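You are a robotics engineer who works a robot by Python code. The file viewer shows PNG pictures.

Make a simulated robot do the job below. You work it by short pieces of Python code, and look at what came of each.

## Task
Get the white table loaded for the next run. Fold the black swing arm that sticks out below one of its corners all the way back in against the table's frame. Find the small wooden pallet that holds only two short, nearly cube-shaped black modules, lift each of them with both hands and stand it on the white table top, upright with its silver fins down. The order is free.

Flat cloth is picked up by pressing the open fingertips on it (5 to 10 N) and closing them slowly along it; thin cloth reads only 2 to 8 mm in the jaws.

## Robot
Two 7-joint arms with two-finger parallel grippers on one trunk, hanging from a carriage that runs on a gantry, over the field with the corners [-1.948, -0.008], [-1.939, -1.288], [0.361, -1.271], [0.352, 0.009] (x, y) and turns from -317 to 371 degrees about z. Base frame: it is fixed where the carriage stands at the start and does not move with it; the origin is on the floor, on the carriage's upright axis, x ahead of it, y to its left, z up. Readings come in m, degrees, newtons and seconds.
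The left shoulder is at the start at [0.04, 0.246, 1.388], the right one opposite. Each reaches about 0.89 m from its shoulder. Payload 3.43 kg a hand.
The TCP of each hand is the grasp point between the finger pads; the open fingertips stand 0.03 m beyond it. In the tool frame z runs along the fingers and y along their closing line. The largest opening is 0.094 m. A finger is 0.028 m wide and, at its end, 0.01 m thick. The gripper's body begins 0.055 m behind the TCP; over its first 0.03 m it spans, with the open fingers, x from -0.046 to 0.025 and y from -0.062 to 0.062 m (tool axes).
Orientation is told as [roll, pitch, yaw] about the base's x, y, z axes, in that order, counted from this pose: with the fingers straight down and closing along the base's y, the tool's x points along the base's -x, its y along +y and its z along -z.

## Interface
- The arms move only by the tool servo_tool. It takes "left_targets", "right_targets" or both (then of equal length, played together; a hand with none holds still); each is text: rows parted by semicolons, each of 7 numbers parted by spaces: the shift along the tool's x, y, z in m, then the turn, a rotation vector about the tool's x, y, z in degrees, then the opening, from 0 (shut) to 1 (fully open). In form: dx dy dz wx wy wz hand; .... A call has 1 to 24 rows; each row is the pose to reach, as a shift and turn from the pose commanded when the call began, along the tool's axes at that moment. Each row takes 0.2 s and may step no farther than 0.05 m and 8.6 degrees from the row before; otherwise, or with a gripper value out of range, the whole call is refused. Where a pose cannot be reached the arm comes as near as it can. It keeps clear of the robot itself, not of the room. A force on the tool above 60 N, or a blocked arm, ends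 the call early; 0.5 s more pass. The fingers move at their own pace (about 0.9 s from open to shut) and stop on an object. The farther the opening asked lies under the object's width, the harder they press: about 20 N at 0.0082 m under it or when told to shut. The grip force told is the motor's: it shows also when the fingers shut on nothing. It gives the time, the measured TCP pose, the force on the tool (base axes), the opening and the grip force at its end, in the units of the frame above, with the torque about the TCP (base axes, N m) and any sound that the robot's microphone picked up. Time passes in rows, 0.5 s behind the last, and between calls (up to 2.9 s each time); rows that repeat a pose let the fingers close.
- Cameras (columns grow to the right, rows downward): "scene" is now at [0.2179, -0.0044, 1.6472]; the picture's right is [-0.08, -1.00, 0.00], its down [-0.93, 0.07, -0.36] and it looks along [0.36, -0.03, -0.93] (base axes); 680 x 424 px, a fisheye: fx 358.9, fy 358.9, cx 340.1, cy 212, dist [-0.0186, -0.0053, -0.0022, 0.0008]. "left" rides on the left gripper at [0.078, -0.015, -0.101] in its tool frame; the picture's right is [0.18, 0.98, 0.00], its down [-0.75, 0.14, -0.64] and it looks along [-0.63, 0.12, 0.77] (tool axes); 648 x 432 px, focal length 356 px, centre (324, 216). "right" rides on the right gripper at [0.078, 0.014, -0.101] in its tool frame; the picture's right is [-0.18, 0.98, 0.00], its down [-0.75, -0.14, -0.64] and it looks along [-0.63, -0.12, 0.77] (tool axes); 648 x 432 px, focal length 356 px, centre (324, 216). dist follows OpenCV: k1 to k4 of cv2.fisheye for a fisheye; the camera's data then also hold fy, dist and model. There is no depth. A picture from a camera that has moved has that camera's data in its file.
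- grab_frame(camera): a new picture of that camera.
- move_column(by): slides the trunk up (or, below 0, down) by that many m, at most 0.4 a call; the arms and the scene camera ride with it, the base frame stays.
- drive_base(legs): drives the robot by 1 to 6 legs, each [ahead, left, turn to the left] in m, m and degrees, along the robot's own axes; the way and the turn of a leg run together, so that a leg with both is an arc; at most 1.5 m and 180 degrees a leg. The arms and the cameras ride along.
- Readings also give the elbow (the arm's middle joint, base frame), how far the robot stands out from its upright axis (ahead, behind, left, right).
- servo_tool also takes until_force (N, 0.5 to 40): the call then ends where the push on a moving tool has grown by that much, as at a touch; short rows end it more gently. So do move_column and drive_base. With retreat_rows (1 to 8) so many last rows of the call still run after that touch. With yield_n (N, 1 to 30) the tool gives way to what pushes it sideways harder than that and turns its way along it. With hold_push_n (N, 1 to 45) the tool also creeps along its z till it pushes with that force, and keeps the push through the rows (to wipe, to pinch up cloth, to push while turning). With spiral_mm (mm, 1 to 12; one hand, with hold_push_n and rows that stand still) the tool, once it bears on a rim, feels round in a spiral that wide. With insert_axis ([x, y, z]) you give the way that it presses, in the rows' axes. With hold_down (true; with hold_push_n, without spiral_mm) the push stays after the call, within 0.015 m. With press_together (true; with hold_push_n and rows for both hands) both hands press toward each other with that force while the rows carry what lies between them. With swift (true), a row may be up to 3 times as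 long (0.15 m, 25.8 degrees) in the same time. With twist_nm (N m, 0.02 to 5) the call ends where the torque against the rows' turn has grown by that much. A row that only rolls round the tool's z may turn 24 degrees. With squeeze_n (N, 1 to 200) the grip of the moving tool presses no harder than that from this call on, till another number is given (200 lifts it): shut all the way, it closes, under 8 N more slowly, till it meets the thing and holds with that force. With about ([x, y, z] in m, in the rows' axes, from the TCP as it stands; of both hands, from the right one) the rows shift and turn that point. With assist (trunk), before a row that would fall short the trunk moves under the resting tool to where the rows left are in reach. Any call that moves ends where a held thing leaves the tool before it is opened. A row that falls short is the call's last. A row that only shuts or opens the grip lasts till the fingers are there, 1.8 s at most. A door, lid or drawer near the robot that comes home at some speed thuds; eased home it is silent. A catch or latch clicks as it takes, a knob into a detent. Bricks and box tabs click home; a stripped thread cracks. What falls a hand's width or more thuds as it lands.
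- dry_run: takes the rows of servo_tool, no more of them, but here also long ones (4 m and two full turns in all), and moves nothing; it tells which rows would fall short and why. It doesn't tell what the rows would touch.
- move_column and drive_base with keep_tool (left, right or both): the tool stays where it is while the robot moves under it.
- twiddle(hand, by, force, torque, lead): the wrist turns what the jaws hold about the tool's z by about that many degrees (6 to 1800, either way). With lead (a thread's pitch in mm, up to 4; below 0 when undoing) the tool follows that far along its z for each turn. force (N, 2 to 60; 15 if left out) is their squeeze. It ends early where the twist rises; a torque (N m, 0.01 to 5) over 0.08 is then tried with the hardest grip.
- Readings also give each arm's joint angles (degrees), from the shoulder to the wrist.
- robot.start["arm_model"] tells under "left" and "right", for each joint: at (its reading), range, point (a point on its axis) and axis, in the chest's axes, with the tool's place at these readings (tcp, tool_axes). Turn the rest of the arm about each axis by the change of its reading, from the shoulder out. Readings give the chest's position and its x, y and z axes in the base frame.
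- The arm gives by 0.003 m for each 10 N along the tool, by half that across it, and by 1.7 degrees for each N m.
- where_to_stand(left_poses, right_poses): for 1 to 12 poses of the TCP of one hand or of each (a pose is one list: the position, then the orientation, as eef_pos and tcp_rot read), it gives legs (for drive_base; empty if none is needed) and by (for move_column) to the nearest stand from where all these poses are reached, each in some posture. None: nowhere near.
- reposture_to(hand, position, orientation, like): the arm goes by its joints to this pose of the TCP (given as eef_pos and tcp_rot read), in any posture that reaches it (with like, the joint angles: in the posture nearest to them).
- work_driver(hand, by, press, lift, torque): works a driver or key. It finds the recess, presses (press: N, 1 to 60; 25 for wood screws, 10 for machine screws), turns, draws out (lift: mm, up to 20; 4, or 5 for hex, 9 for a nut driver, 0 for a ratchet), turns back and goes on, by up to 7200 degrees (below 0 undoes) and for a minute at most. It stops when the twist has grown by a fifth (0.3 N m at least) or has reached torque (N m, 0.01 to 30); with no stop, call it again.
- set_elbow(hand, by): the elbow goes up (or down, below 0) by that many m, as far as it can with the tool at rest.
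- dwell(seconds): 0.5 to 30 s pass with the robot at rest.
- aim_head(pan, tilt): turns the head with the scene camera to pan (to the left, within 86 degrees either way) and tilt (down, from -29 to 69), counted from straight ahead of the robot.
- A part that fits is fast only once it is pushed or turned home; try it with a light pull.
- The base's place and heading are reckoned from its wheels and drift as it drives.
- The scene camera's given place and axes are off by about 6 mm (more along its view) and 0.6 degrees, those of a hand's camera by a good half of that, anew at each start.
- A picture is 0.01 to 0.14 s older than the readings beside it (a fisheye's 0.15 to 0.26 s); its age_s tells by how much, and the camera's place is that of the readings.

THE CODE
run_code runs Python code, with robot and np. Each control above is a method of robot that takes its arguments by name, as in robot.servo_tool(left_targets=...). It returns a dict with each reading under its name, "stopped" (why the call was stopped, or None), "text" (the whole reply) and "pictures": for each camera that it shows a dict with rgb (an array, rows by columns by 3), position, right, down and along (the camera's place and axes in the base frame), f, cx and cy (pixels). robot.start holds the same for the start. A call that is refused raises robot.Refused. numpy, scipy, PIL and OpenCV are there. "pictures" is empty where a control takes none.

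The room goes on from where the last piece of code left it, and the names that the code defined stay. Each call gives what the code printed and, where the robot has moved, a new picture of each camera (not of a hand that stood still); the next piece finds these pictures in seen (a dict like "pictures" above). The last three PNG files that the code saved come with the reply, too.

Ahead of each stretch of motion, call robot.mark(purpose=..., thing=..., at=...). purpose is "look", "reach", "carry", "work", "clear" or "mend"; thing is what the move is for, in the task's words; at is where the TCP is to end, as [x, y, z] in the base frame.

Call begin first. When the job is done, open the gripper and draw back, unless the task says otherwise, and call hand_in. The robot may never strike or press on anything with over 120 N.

Request:
begin()

```text
The code runs in /workdir/runs/start0.
clock: 0.0
left_eef_pos: [0.531, 0.4108, 0.9234]
left_tcp_rot: [0.0, 0.1, 0.0]
left_force: [1.0, 0.3, 0.3]
left_moment: [0.04, 0.0, -0.01]
left_finger_gap: 0.0942
left_grip_force: 0.1
left_joint angles: [21.0, 6.6, 18.3, 77.7, -3.6, -99.6, -15.9]
left_elbow: [0.1876, 0.2951, 1.0847]
right_eef_pos: [0.407, -0.4181, 0.9017]
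right_tcp_rot: [0.0, 0.0, -0.1]
right_force: [-0.9, -0.9, 0.5]
right_moment: [0.02, -0.02, -0.03]
right_finger_gap: 0.0939
right_grip_force: 0.1
right_joint angles: [21.0, 54.5, -30.9, 88.7, -83.5, -32.8, 102.8]
right_elbow: [0.1409, -0.513, 1.202]
trunk travel left (down, up): [-0.541, 0.24]
robot x, y, heading: [-0.0025, -0.0007, -0.2]
stands out: [0.577, 0.094, 0.473, 0.591]
chest position: [-0.0007, 0.0005, 1.3879]
chest axes: [[1.0, 0.0, 0.0], [0.0, 1.0, 0.0], [0.0, 0.0, 1.0]]
head pan, tilt: [-4.4, 68.8]
at 0 s; pictures: scene, right, left
```

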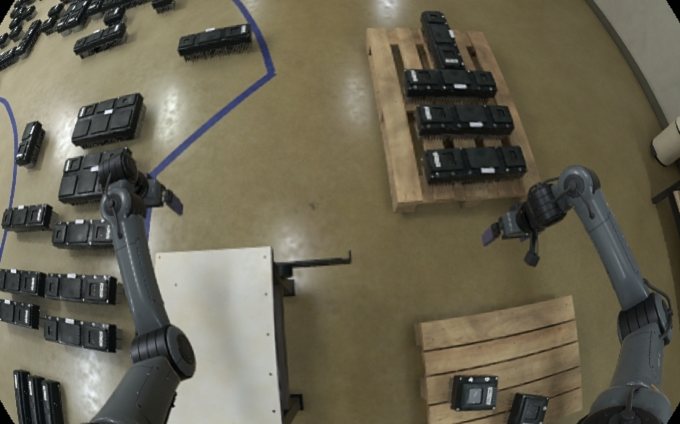

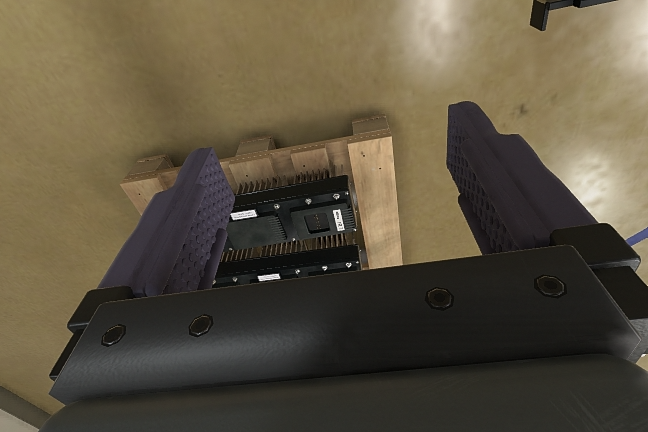

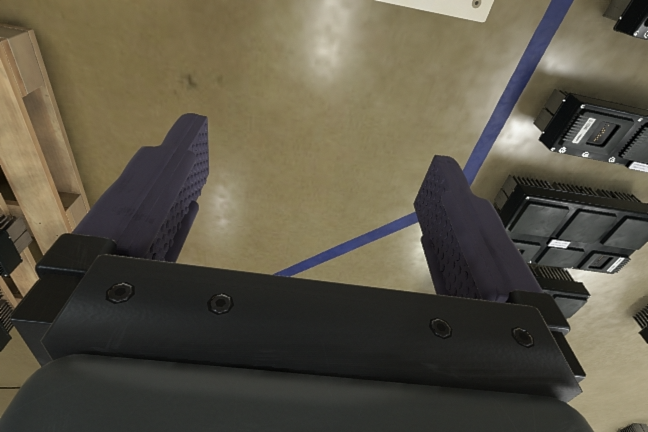

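```python
import numpy as np, cv2
from PIL import Image
s=robot.start
for k,v in s.items():
    if k not in('pictures','text'): print(k,v)
for c,p in s['pictures'].items():
    print(c,{k:v for k,v in p.items() if k!='rgb'})
im=Image.fromarray(s['pictures']['scene']['rgb'])
im.resize((1700,1060),Image.LANCZOS).save('a.png')
print([m for m in dir(robot) if not m.startswith('_')])
```

```text
stopped None
clock 0.0
left_eef_pos [0.531, 0.4108, 0.9234]
left_tcp_rot [0.0, 0.1, 0.0]
left_force [1.0, 0.3, 0.3]
left_moment [0.04, 0.0, -0.01]
left_finger_gap 0.0942
left_grip_force 0.1
left_joint angles [21.0, 6.6, 18.3, 77.7, -3.6, -99.6, -15.9]
left_elbow [0.1876, 0.2951, 1.0847]
right_eef_pos [0.407, -0.4181, 0.9017]
right_tcp_rot [0.0, 0.0, -0.1]
right_force [-0.9, -0.9, 0.5]
right_moment [0.02, -0.02, -0.03]
right_finger_gap 0.0939
right_grip_force 0.1
right_joint angles [21.0, 54.5, -30.9, 88.7, -83.5, -32.8, 102.8]
right_elbow [0.1409, -0.513, 1.202]
trunk travel left (down, up) [-0.541, 0.24]
robot x, y, heading [-0.0025, -0.0007, -0.2]
stands out [0.577, 0.094, 0.473, 0.591]
chest position [-0.0007, 0.0005, 1.3879]
chest axes [[1.0, 0.0, 0.0], [0.0, 1.0, 0.0], [0.0, 0.0, 1.0]]
head pan, tilt [-4.4, 68.8]
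arm_model {'left': {'at': [20.96, 6.6, 18.33, 77.68, -3.63, -99.63, -15.86], 'range': [[-66.0, 170.0], [-23.0, 147.0], [-147.0, 147.0], [2.0, 144.0], [-84.0, 84.0], [-115.0, 115.0], [-172.0, 172.0]], 'point': [[0.04, 0.1732, 0.0], [0.04, 0.2462, 0.0], [0.0761, 0.2579, -0.0943], [0.1877, 0.2949, -0.3026], [0.4557, 0.3897, -0.2862], [0.5299, 0.4108, -0.2731], [0.5299, 0.4108, -0.3281]], 'axis': [[0.0, -1.0, 0.0], [0.9338, 0.0, 0.3578], [-0.3554, -0.115, 0.9276], [0.3328, -0.9429, 0.0106], [-0.1609, -0.0457, 0.9859], [0.2733, -0.9619, 0.0], [0.0, 0.0, 1.0]], 'slides': [False, False, False, False, False, False, False], 'tcp': [0.5299, 0.4108, -0.4631], 'tool_axes': [[-1.0, 0.0, 0.0], [0.0, 1.0, 0.0], [0.0, 0.0, -1.0]]}, 'right': {'at': [20.97, 54.5, -30.86, 88.73, -83.5, -32.76, 102.78], 'range': [[-66.0, 170.0], [-23.0, 147.0], [-147.0, 147.0], [2.0, 144.0], [-84.0, 84.0], [-115.0, 115.0], [-172.0, 172.0]], 'point': [[0.04, -0.1732, 0.0], [0.04, -0.2462, 0.0], [0.0611, -0.3289, -0.0551], [0.1401, -0.5127, -0.1863], [0.4164, -0.4592, -0.23], [0.4071, -0.418, -0.2958], [0.4071, -0.4181, -0.3508]], 'axis': [[0.0, -1.0, 0.0], [-0.9338, 0.0, -0.3579], [0.2078, -0.8142, -0.5422], [0.2289, -0.4984, 0.8362], [0.1866, -0.8206, -0.5402], [0.9752, 0.2214, 0.0005], [0.0007, -0.001, -1.0]], 'slides': [False, False, False, False, False, False, False], 'tcp': [0.4072, -0.4182, -0.4858], 'tool_axes': [[-1.0, -0.0002, -0.0007], [-0.0002, 1.0, -0.001], [0.0007, -0.001, -1.0]]}}
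scene {'position': array([ 0.2179, -0.0044,  1.6472]), 'right': array([-0.0766, -0.9971,  0.    ]), 'down': array([-0.9293,  0.0714, -0.3624]), 'along': array([ 0.3613, -0.0278, -0.932 ]), 'f': 358.9, 'cx': 340.1, 'cy': 212.0, 'fy': 358.9, 'dist': array([-0.0186, -0.0053, -0.0022,  0.0008]), 'model': 'fisheye', 'age_s': 0.171}
right {'position': array([ 0.3284, -0.4035,  1.0029]), 'right': array([ 1.837e-01,  9.829e-01, -7.000e-04]), 'down': array([ 0.7527, -0.1403,  0.6432]), 'along': array([ 0.6322, -0.1187, -0.7657]), 'f': 355.7, 'cx': 324.0, 'cy': 216.0, 'age_s': 0.095}
left {'position': array([0.4528, 0.3969, 1.0255]), 'right': array([-1.843e-01,  9.829e-01,  2.000e-04]), 'down': array([0.7527, 0.1411, 0.6431]), 'along': array([ 0.632 ,  0.1187, -0.7658]), 'f': 355.7, 'cx': 324.0, 'cy': 216.0, 'age_s': 0.088}
['Refused', 'start']
at 0 s; pictures: a.png
```

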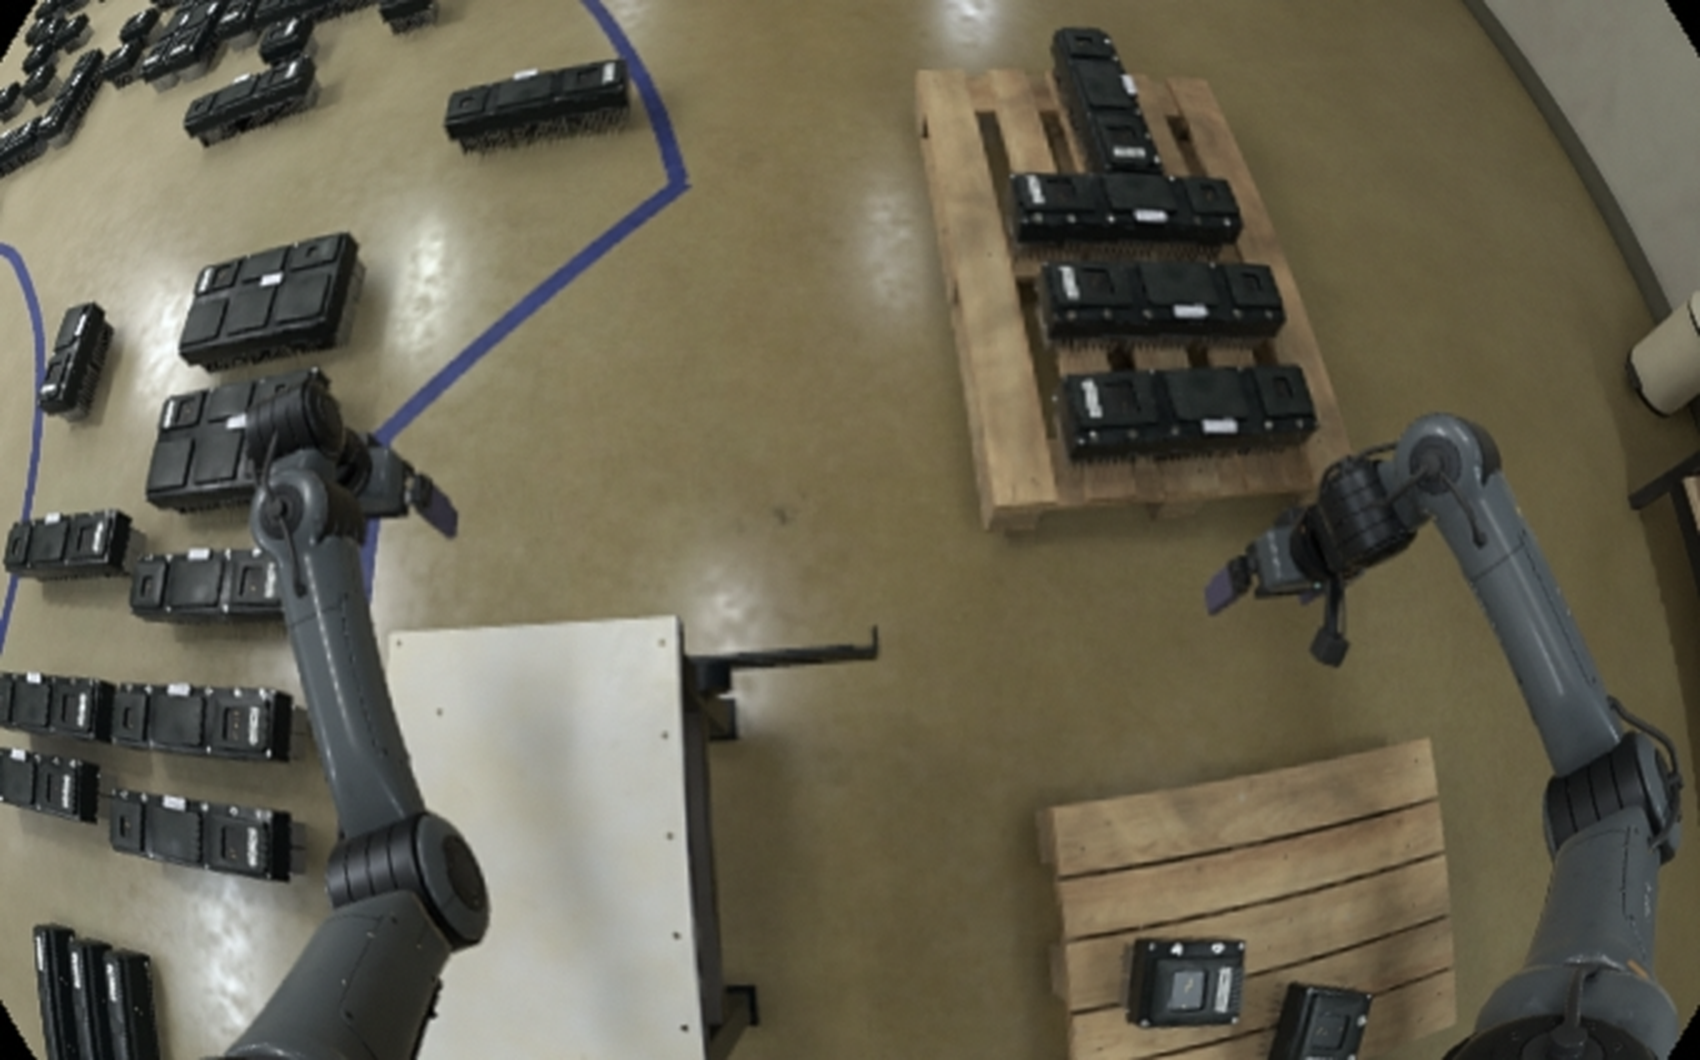

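```python
from scipy.spatial.transform import Rotation as Rot
from scipy.optimize import least_squares
def ray(p,u,v):
    if p.get('model')=='fisheye':
        K=np.array([[p['f'],0,p['cx']],[0,p['fy'],p['cy']],[0,0,1.]])
        xd=(u-p['cx'])/p['f']; yd=(v-p['cy'])/p['fy']; rd=np.hypot(xd,yd); th=rd
        k=p['dist']
        for i in range(30):
            th=rd/(1+k[0]*th**2+k[1]*th**4+k[2]*th**6+k[3]*th**8)
        d=np.array([xd/max(rd,1e-9)*np.sin(th),yd/max(rd,1e-9)*np.sin(th),np.cos(th)])
    else:
        d=np.array([(u-p['cx'])/p['f'],(v-p['cy'])/p['f'],1.])
    w=d[0]*np.array(p['right'])+d[1]*np.array(p['down'])+d[2]*np.array(p['along'])
    return np.array(p['position']),w/np.linalg.norm(w)
def proj(p,X):
    X=np.array(X,float)-np.array(p['position'])
    x,y,z=X@np.array(p['right']),X@np.array(p['down']),X@np.array(p['along'])
    if p.get('model')=='fisheye':
        r=np.hypot(x,y); th=np.arctan2(r,z); k=p['dist']
        td=th*(1+k[0]*th**2+k[1]*th**4+k[2]*th**6+k[3]*th**8)
        r=np.maximum(r,1e-9)
        return np.stack([p['cx']+p['f']*td*x/r,p['cy']+p['fy']*td*y/r],-1)
    return np.stack([p['cx']+p['f']*x/z,p['cy']+p['f']*y/z],-1)
def onz(p,u,v,z):
    o,d=ray(p,u,v); return o+d*(z-o[2])/d[2]
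def tri(obs):
    A=np.zeros((3,3));b=np.zeros(3); R=[]
    for p,u,v in obs:
        o,d=ray(p,u,v); M=np.eye(3)-np.outer(d,d); A+=M;b+=M@o; R.append((o,M))
    X=np.linalg.solve(A,b)
    return X,[round(float(np.linalg.norm(M@(X-o))),4) for o,M in R]
def crop(p,x0,y0,x1,y1,sc,name,gamma=1.0,grid=20):
    a=p['rgb'][y0:y1,x0:x1].astype(float)/255
    a=(a**gamma*255).astype(np.uint8)
    a=cv2.resize(a,None,fx=sc,fy=sc,interpolation=cv2.INTER_CUBIC)
    if grid:
        for x in range((x0//grid+1)*grid,x1,grid):
            X=int((x-x0+0.5)*sc); cv2.line(a,(X,0),(X,8),(255,255,0),1); cv2.putText(a,str(x),(X-12,20),0,0.4,(255,255,0),1)
        for y in range((y0//grid+1)*grid,y1,grid):
            Y=int((y-y0+0.5)*sc); cv2.line(a,(0,Y),(8,Y),(255,255,0),1); cv2.putText(a,str(y),(10,Y+4),0,0.4,(255,255,0),1)
    Image.fromarray(a).save(name)
P0=s['pictures']
np.set_printoptions(precision=4,suppress=True)
crop(P0['scene'],240,225,370,315,9,'a.png',0.6,10)
crop(P0['right'],500,0,648,60,7,'b.png',0.6,10)
crop(P0['left'],370,0,520,50,7,'c.png',1,10)
print(tri([(P0['scene'],155.5,253),(P0['left'],485,22)]))
print(tri([(P0['scene'],350,251),(P0['right'],538,28)]))
print(tri([(P0['scene'],313,206),(P0['right'],521,109),(P0['left'],190,81)]))
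```

```text
(array([0.4967, 0.5393, 0.6901]), [0.0043, 0.0043])
(array([ 0.5542, -0.0679,  0.3253]), [0.0139, 0.0139])
(array([ 0.879 ,  0.0845, -0.0028]), [0.0203, 0.0174, 0.003])
at 0 s; pictures: a.png, b.png, c.png
```

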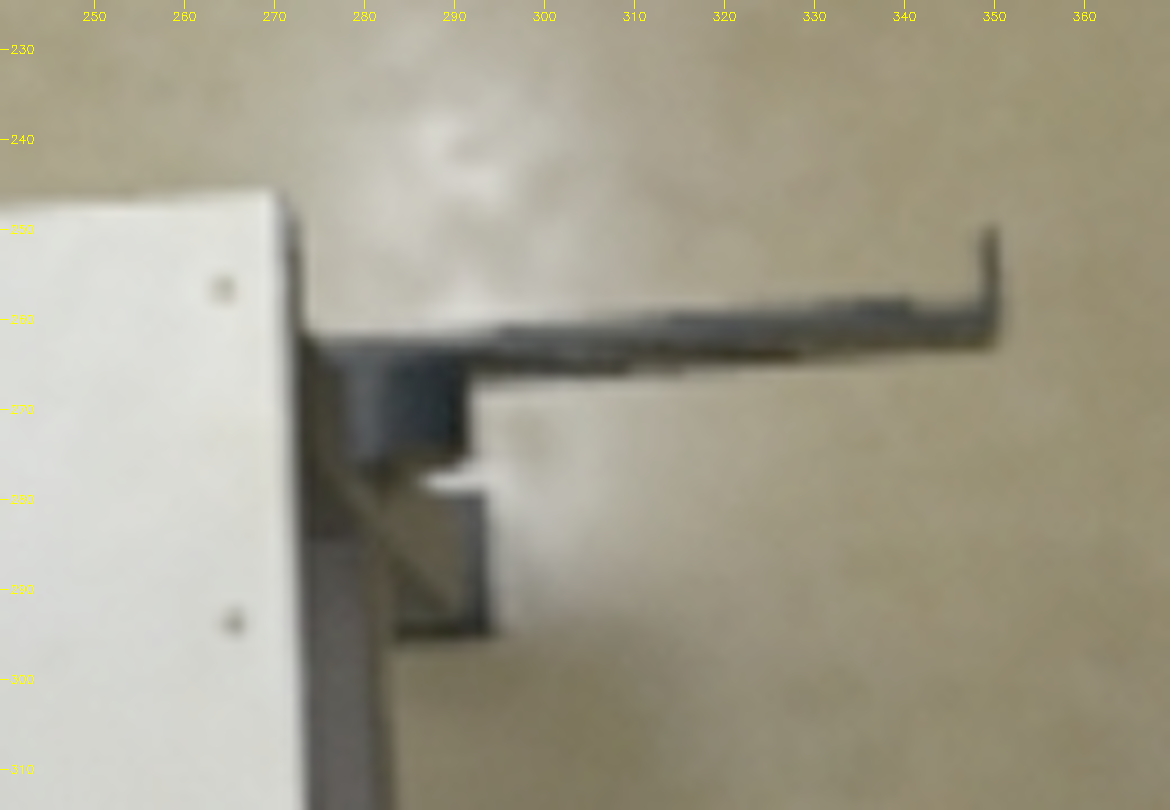

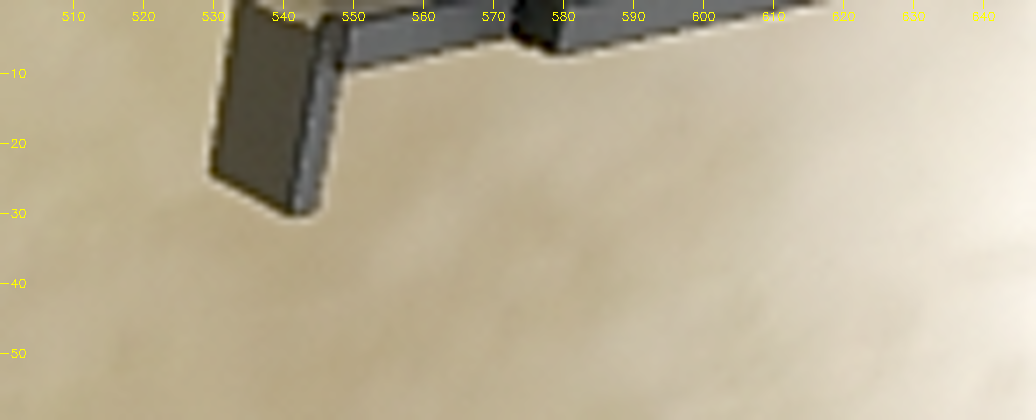

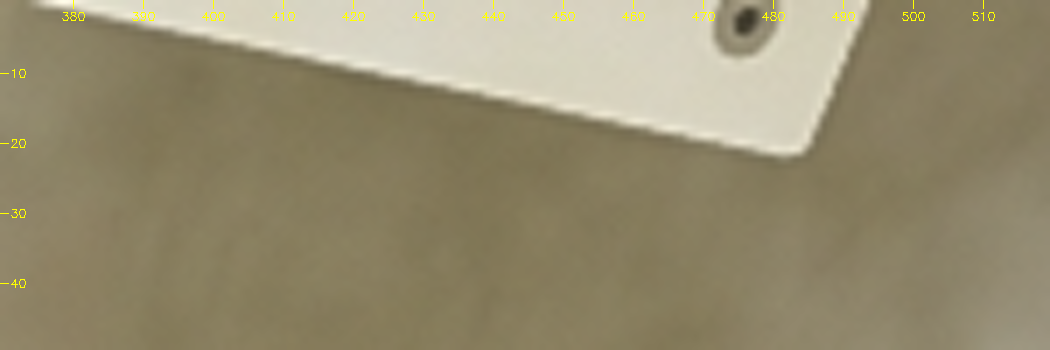

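```python
S0=P0['scene']
for n,(u,v,z) in dict(tl=(155.5,253,.69),tr=(270,245.5,.69),br=(280,423,.69),foot1=(294,295,0),foot2=(303,410,0),pl=(421,322,.144),pr=(572,295,.144),m1=(476,393,.3),m2=(531,410,.3),tip=(350,250,.4),tip2=(350,250,.5),hinge=(285,265,.4)).items():
    print(n,onz(S0,u,v,z))
print(tri([(P0['scene'],349.5,249.5),(P0['right'],543,30)]))
robot.mark(purpose="look",thing="small wooden pallet with two modules",at=[0.407,-0.418,0.902])
r=robot.aim_head(pan=-75,tilt=62)
print(r['text'])
S1=r['pictures'].get('scene')
```

```text
tl [0.4989 0.5353 0.69  ]
tr [0.5035 0.1709 0.69  ]
br [0.0094 0.1696 0.69  ]
foot1 [0.4623 0.1905 0.    ]
foot2 [-0.0791  0.185   0.    ]
pl [ 0.2791 -0.3508  0.144 ]
pr [ 0.2776 -1.1507  0.144 ]
m1 [-0.0424 -0.5072  0.3   ]
m2 [-0.1773 -0.7498  0.3   ]
tip [ 0.5525 -0.0659  0.4   ]
tip2 [ 0.5257 -0.0609  0.5   ]
hinge [0.5135 0.1707 0.4   ]
(array([ 0.5556, -0.0657,  0.3391]), [0.0148, 0.0148])
clock: 1.8
left_eef_pos: [0.531, 0.4108, 0.9234]
left_tcp_rot: [0.0, 0.1, 0.0]
left_force: [0.4, -0.7, 0.2]
left_moment: [0.0, -0.01, 0.04]
left_finger_gap: 0.0942
left_grip_force: 0.1
left_joint angles: [21.0, 6.6, 18.3, 77.7, -3.6, -99.6, -15.9]
left_elbow: [0.1876, 0.2951, 1.0847]
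right_eef_pos: [0.407, -0.4181, 0.9017]
right_tcp_rot: [0.0, 0.0, -0.1]
right_force: [1.0, 0.5, -0.1]
right_moment: [0.0, -0.03, 0.01]
right_finger_gap: 0.0939
right_grip_force: 0.1
right_joint angles: [21.0, 54.5, -30.9, 88.7, -83.5, -32.8, 102.8]
right_elbow: [0.1409, -0.513, 1.202]
trunk travel left (down, up): [-0.541, 0.24]
robot x, y, heading: [-0.0025, -0.0007, -0.2]
stands out: [0.577, 0.094, 0.473, 0.591]
chest position: [-0.0007, 0.0005, 1.3879]
chest axes: [[1.0, 0.0, 0.0], [0.0, 1.0, 0.0], [0.0, 0.0, 1.0]]
head pan, tilt: [-74.9, 62.0]
at 2 s; pictures: scene
```

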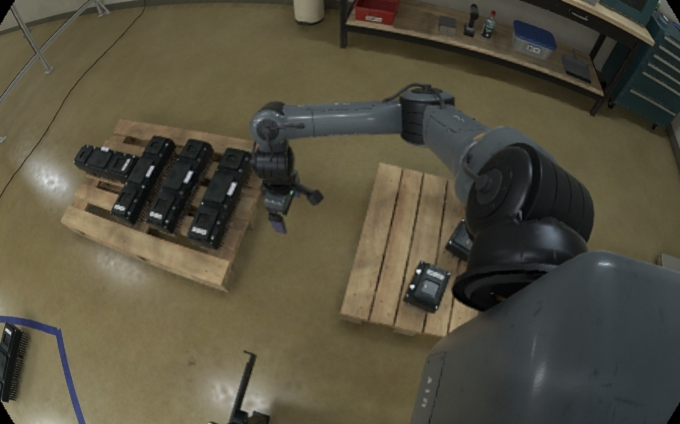

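```python
S1=seen['scene']
print({k:v for k,v in S1.items() if k!='rgb'})
crop(S1,390,210,490,320,9,'a.png',0.6,10)
crop(S0,440,360,560,424,9,'b.png',0.6,10)
crop(S1,200,340,290,424,10,'c.png',0.6,10)
```

```text
{'position': array([ 0.1775, -0.0648,  1.6546]), 'right': array([-0.9656, -0.26  ,  0.    ]), 'down': array([-0.2295,  0.8524, -0.4699]), 'along': array([ 0.1222, -0.4537, -0.8827]), 'f': 358.9, 'cx': 340.1, 'cy': 212.0, 'fy': 358.9, 'dist': array([-0.0186, -0.0053, -0.0022,  0.0008]), 'model': 'fisheye', 'age_s': 0.184}
at 2 s; pictures: a.png, b.png, c.png
```

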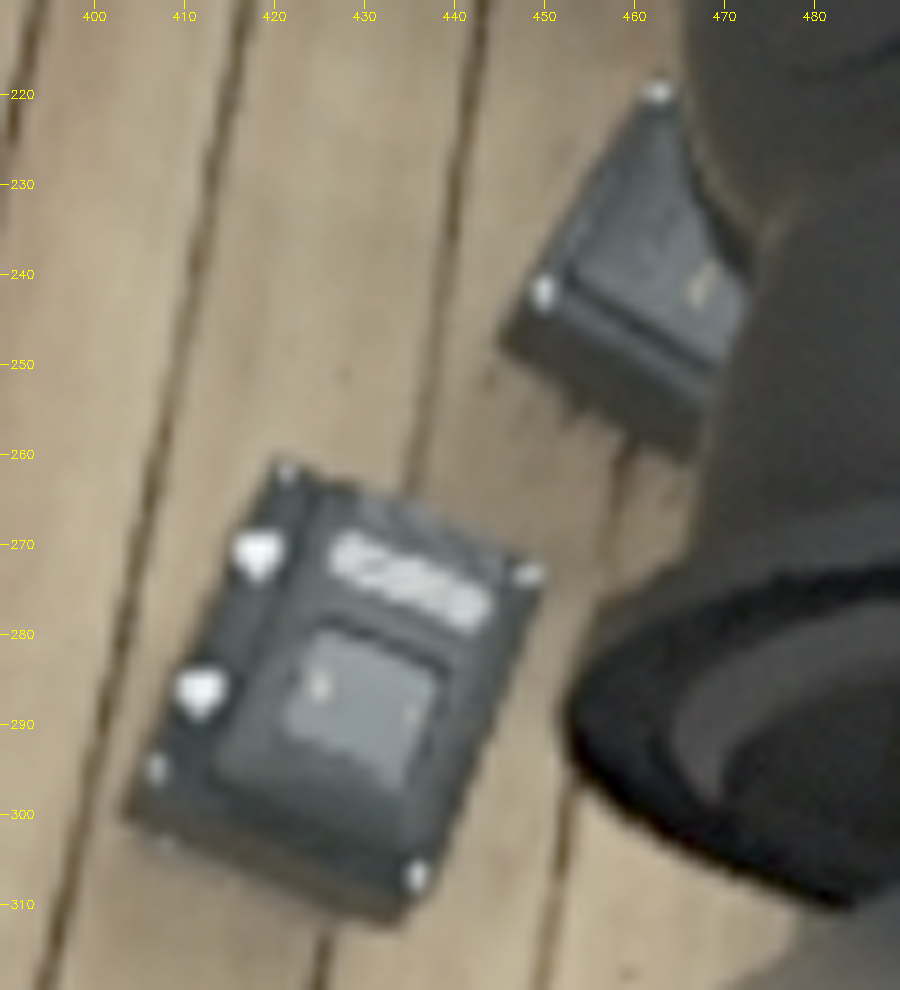

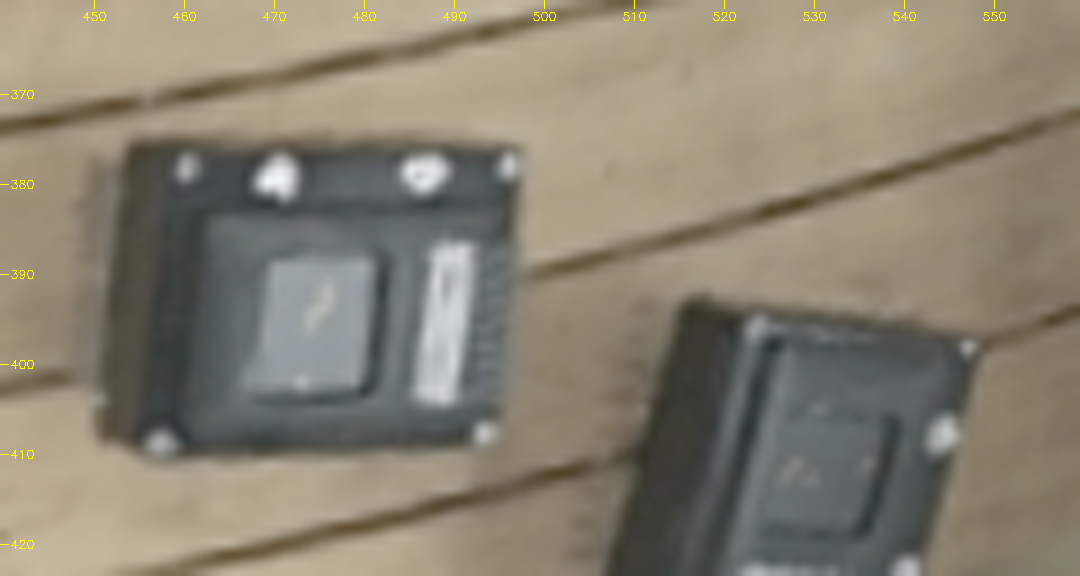

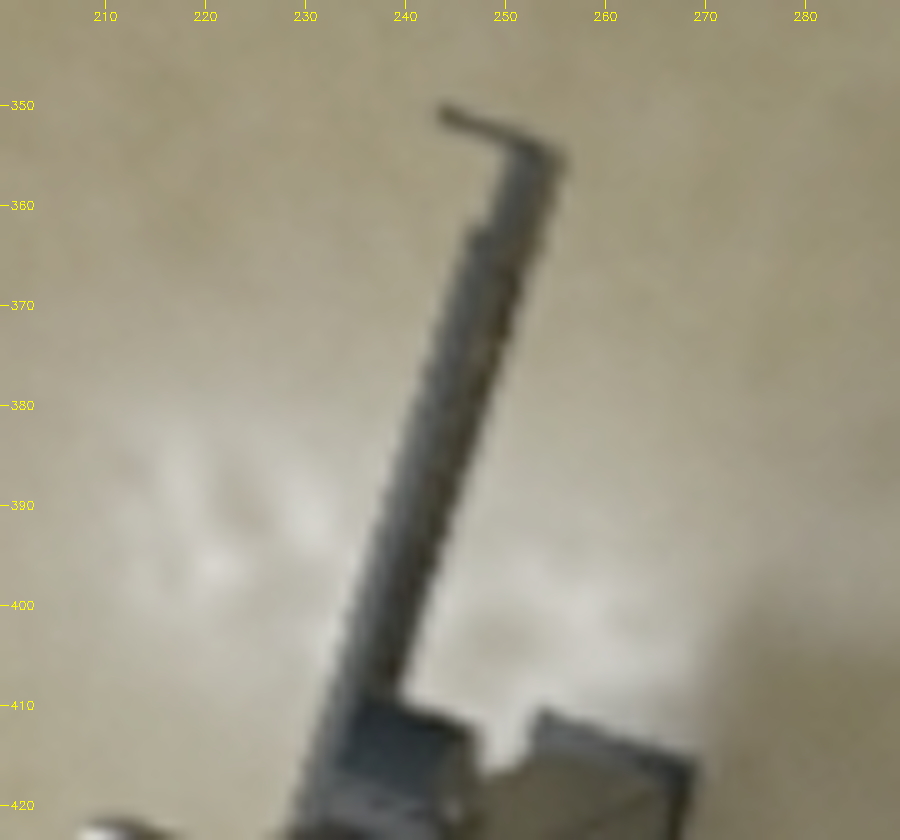

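```python
last=r
def base_of(r): return np.array(r['robot x, y, heading'],float)
def leg_to(cur,tgt):
    h=np.radians(cur[2]); th=np.radians(tgt[2]-cur[2])
    d=np.array([[np.cos(h),np.sin(h)],[-np.sin(h),np.cos(h)]])@(np.array(tgt[:2])-cur[:2])
    if abs(th)>1e-4:
        M=np.array([[np.sin(th),-(1-np.cos(th))],[1-np.cos(th),np.sin(th)]])/th
        d=np.linalg.solve(M,d)
    return [float(d[0]),float(d[1]),float(np.degrees(th))]
robot.mark(purpose="reach",thing="black swing arm",at=[0.66,-0.14,0.90])
r=robot.aim_head(pan=0,tilt=60)
leg=leg_to(base_of(r),[0.24,-0.55,90]); print(leg)
r=robot.drive_base(legs=[leg]); last=r
print(r['text'])
```

```text
[-0.23998896795989538, -0.6225950727877637, 90.2]
clock: 8.1
left_eef_pos: [-0.1663, -0.0107, 0.925]
left_tcp_rot: [-0.1, 0.0, 88.9]
left_force: [0.1, 0.0, 0.0]
left_moment: [-0.04, -0.01, 0.03]
left_finger_gap: 0.0942
left_grip_force: 0.0
left_joint angles: [21.0, 6.6, 18.3, 77.7, -3.6, -99.6, -15.9]
left_elbow: [-0.054, -0.3545, 1.0819]
right_eef_pos: [0.661, -0.1468, 0.9013]
right_tcp_rot: [-0.1, 0.1, 88.9]
right_force: [0.1, 0.4, -0.3]
right_moment: [0.03, 0.0, 0.02]
right_finger_gap: 0.0939
right_grip_force: 0.0
right_joint angles: [21.0, 54.5, -30.9, 88.7, -83.5, -32.8, 102.8]
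right_elbow: [0.7524, -0.4171, 1.2001]
trunk travel left (down, up): [-0.541, 0.24]
robot x, y, heading: [0.2345, -0.5469, 89.2]
stands out: [0.577, 0.094, 0.473, 0.591]
chest position: [0.2347, -0.5468, 1.3876]
chest axes: [[0.0171, 0.9999, -0.0001], [-0.9999, 0.0171, 0.0], [0.0, 0.0001, 1.0]]
head pan, tilt: [-0.1, 59.9]
cut short: leg 1
at 8 s; pictures: scene, right, left
```

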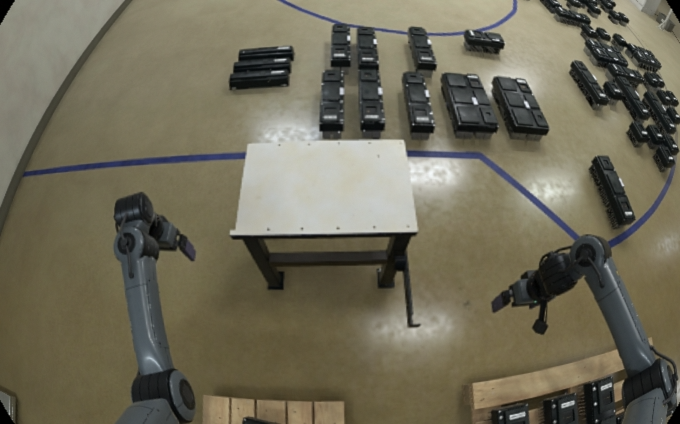

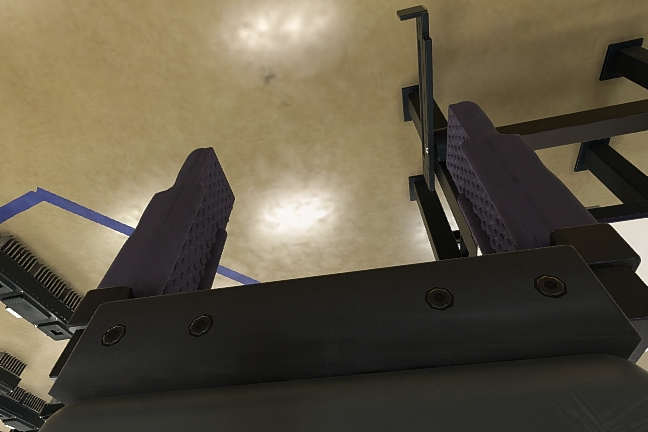

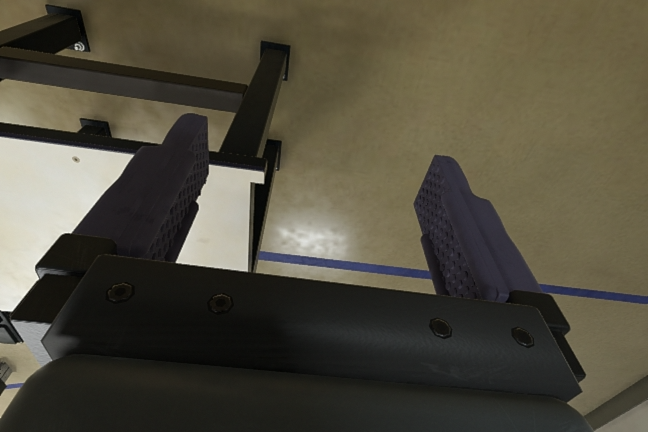

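```python
P2=dict(seen); S2=P2['scene']
crop(S2,350,220,450,340,9,'a.png',0.5,10)
crop(P2['right'],385,0,485,135,8,'b.png',0.5,10)
crop(P2['right'],385,110,505,260,7,'c.png',0.4,10)
```

```text
at 8 s; pictures: a.png, b.png, c.png
```

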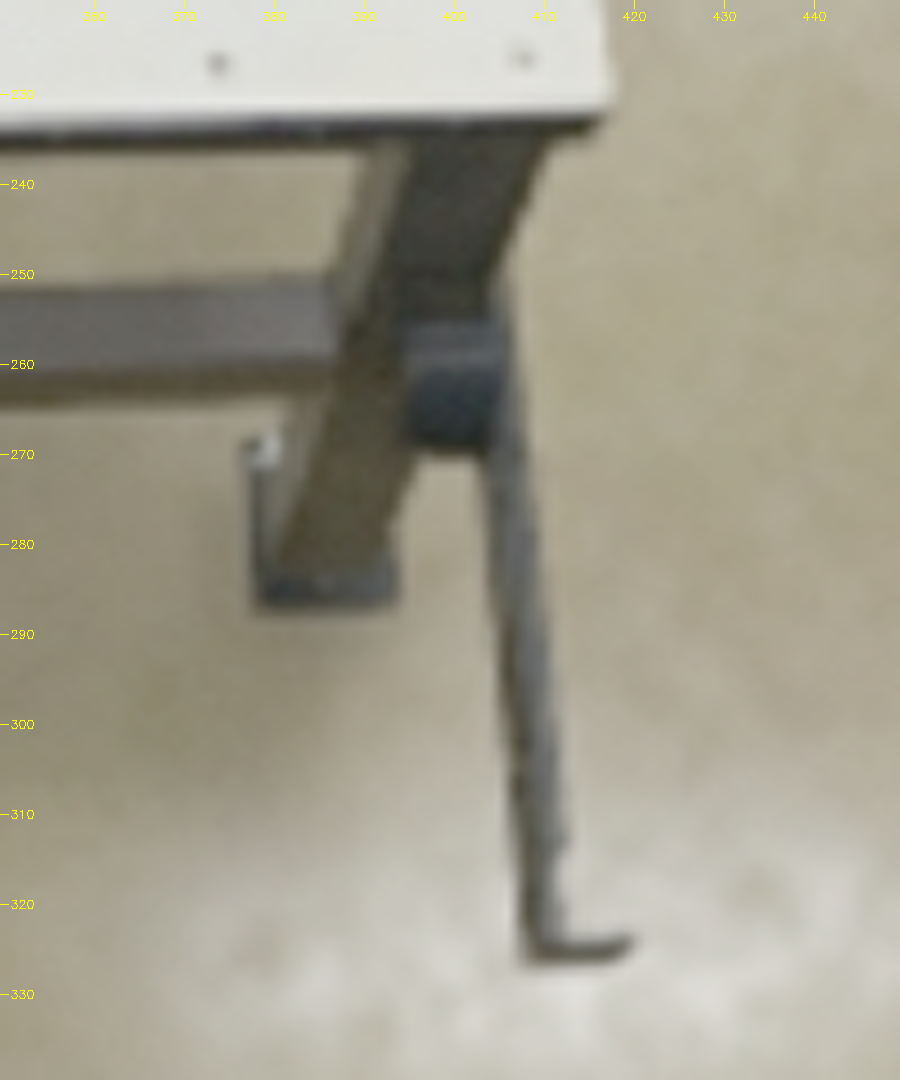

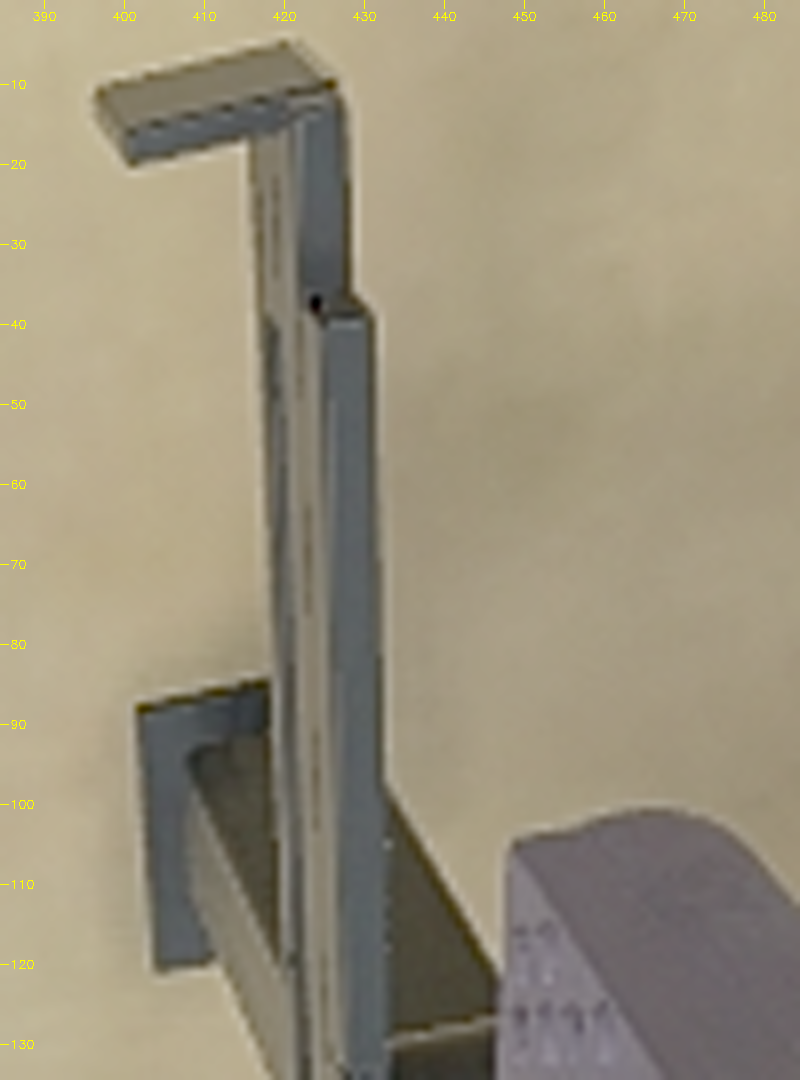

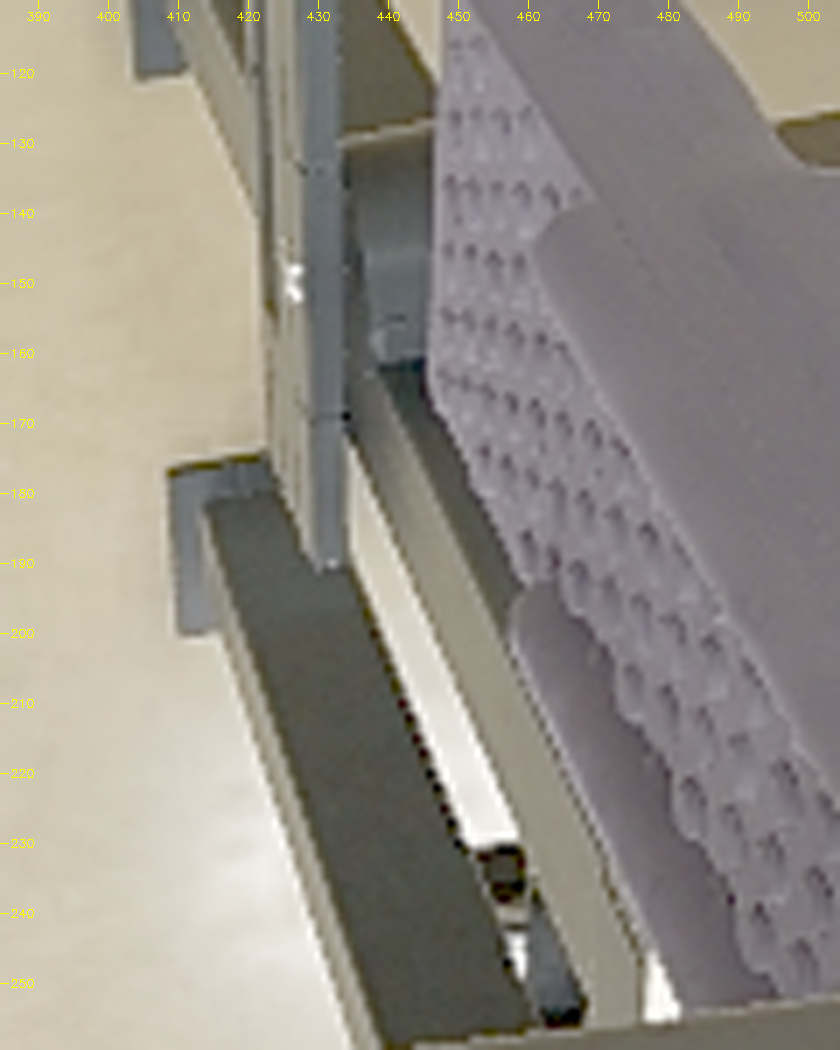

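```python
R2=P2['right'];L2=P2['left'];R0=P0['right']
print('hook tip top',tri([(S0,349.5,250),(R0,543,30),(S1,243.5,350.5),(S2,419.5,324),(R2,400.5,18)]))
print('hook tip top hands only',tri([(R0,543,30),(R2,400.5,18)]))
print('hook tip bottom hands only',tri([(R0,529.5,24.5),(R2,396.3,10.5)]))
print('upper bar end',tri([(R0,579.5,7.5),(R2,425,39.3)]))
print('upper bar end',tri([(S2,412,314),(R2,425,39.3)]))
print('table near right',tri([(S0,270,245.5),(S2,417.5,232)]))
print('table far right',tri([(S0,155.5,253),(S2,404,139.5),(P0['left'],485,22)]))
print('table near left',tri([(S2,230,235),(L2,265,171)]))
print('floor spot',tri([(S0,313,206),(R0,521,109),(P0['left'],190,81),(S2,467,302),(R2,269,77)]))
for p,u,v in [(S0,313,206),(R0,521,109),(P0['left'],190,81),(S2,467,302),(R2,269,77)]: print(onz(p,u,v,0))
def onx(p,u,v,x):
    o,d=ray(p,u,v); return o+d*(x-o[0])/d[0]
def ony(p,u,v,y):
    o,d=ray(p,u,v); return o+d*(y-o[1])/d[1]
for z in (0.35,0.4,0.45):
    print(z,'bolt',onz(R2,426.5,150,z),'tail',onz(R2,431,191,z),'boss',onz(S2,400,262,z),onz(S0,285,270,z))
print('foot',onz(R2,401.5,88,0.005),onz(R2,403.7,121,0.005),onz(S2,393.5,287,0),onz(S2,377.5,287,0))
crop(R2,385,60,648,270,4,'a.png',0.5,20)
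crop(L2,0,0,320,290,3,'b.png',0.5,20)
crop(S2,220,130,440,335,5,'c.png',0.6,20)
```

```text
hook tip top (array([ 0.546 , -0.0718,  0.361 ]), [0.0176, 0.0127, 0.0173, 0.0222, 0.0069])
hook tip top hands only (array([ 0.5428, -0.069 ,  0.3363]), [0.0042, 0.0042])
hook tip bottom hands only (array([ 0.5428, -0.0725,  0.2927]), [0.0042, 0.0042])
upper bar end (array([ 0.5096, -0.0362,  0.3678]), [0.0047, 0.0047])
upper bar end (array([ 0.5113, -0.0237,  0.3589]), [0.0137, 0.0137])
table near right (array([0.4946, 0.1692, 0.6912]), [0.0082, 0.0082])
table far right (array([0.4923, 0.5365, 0.6964]), [0.0066, 0.006, 0.0036])
table near left (array([-0.1189,  0.2012,  0.6047]), [0.0076, 0.0076])
floor spot (array([0.8698, 0.0879, 0.011 ]), [0.0248, 0.0154, 0.0025, 0.0245, 0.0159])
[0.8986 0.0782 0.    ]
[0.8588 0.0855 0.    ]
[0.875  0.0871 0.    ]
[0.8763 0.1161 0.    ]
[0.8618 0.0778 0.    ]
0.35 bolt [0.5098 0.1806 0.35  ] tail [0.5016 0.2894 0.35  ] boss [0.4866 0.2068 0.35  ] [0.5062 0.1784 0.35  ]
0.4 bolt [0.5201 0.1496 0.4   ] tail [0.5126 0.2501 0.4   ] boss [0.4772 0.1868 0.4   ] [0.4951 0.1714 0.4   ]
0.45 bolt [0.5304 0.1186 0.45  ] tail [0.5235 0.2108 0.45  ] boss [0.4678 0.1667 0.45  ] [0.484  0.1643 0.45  ]
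foot [0.5041 0.18   0.005 ] [0.5038 0.2812 0.005 ] [0.5095 0.2164 0.    ] [0.4311 0.2194 0.    ]
at 8 s; pictures: a.png, b.png, c.png
```

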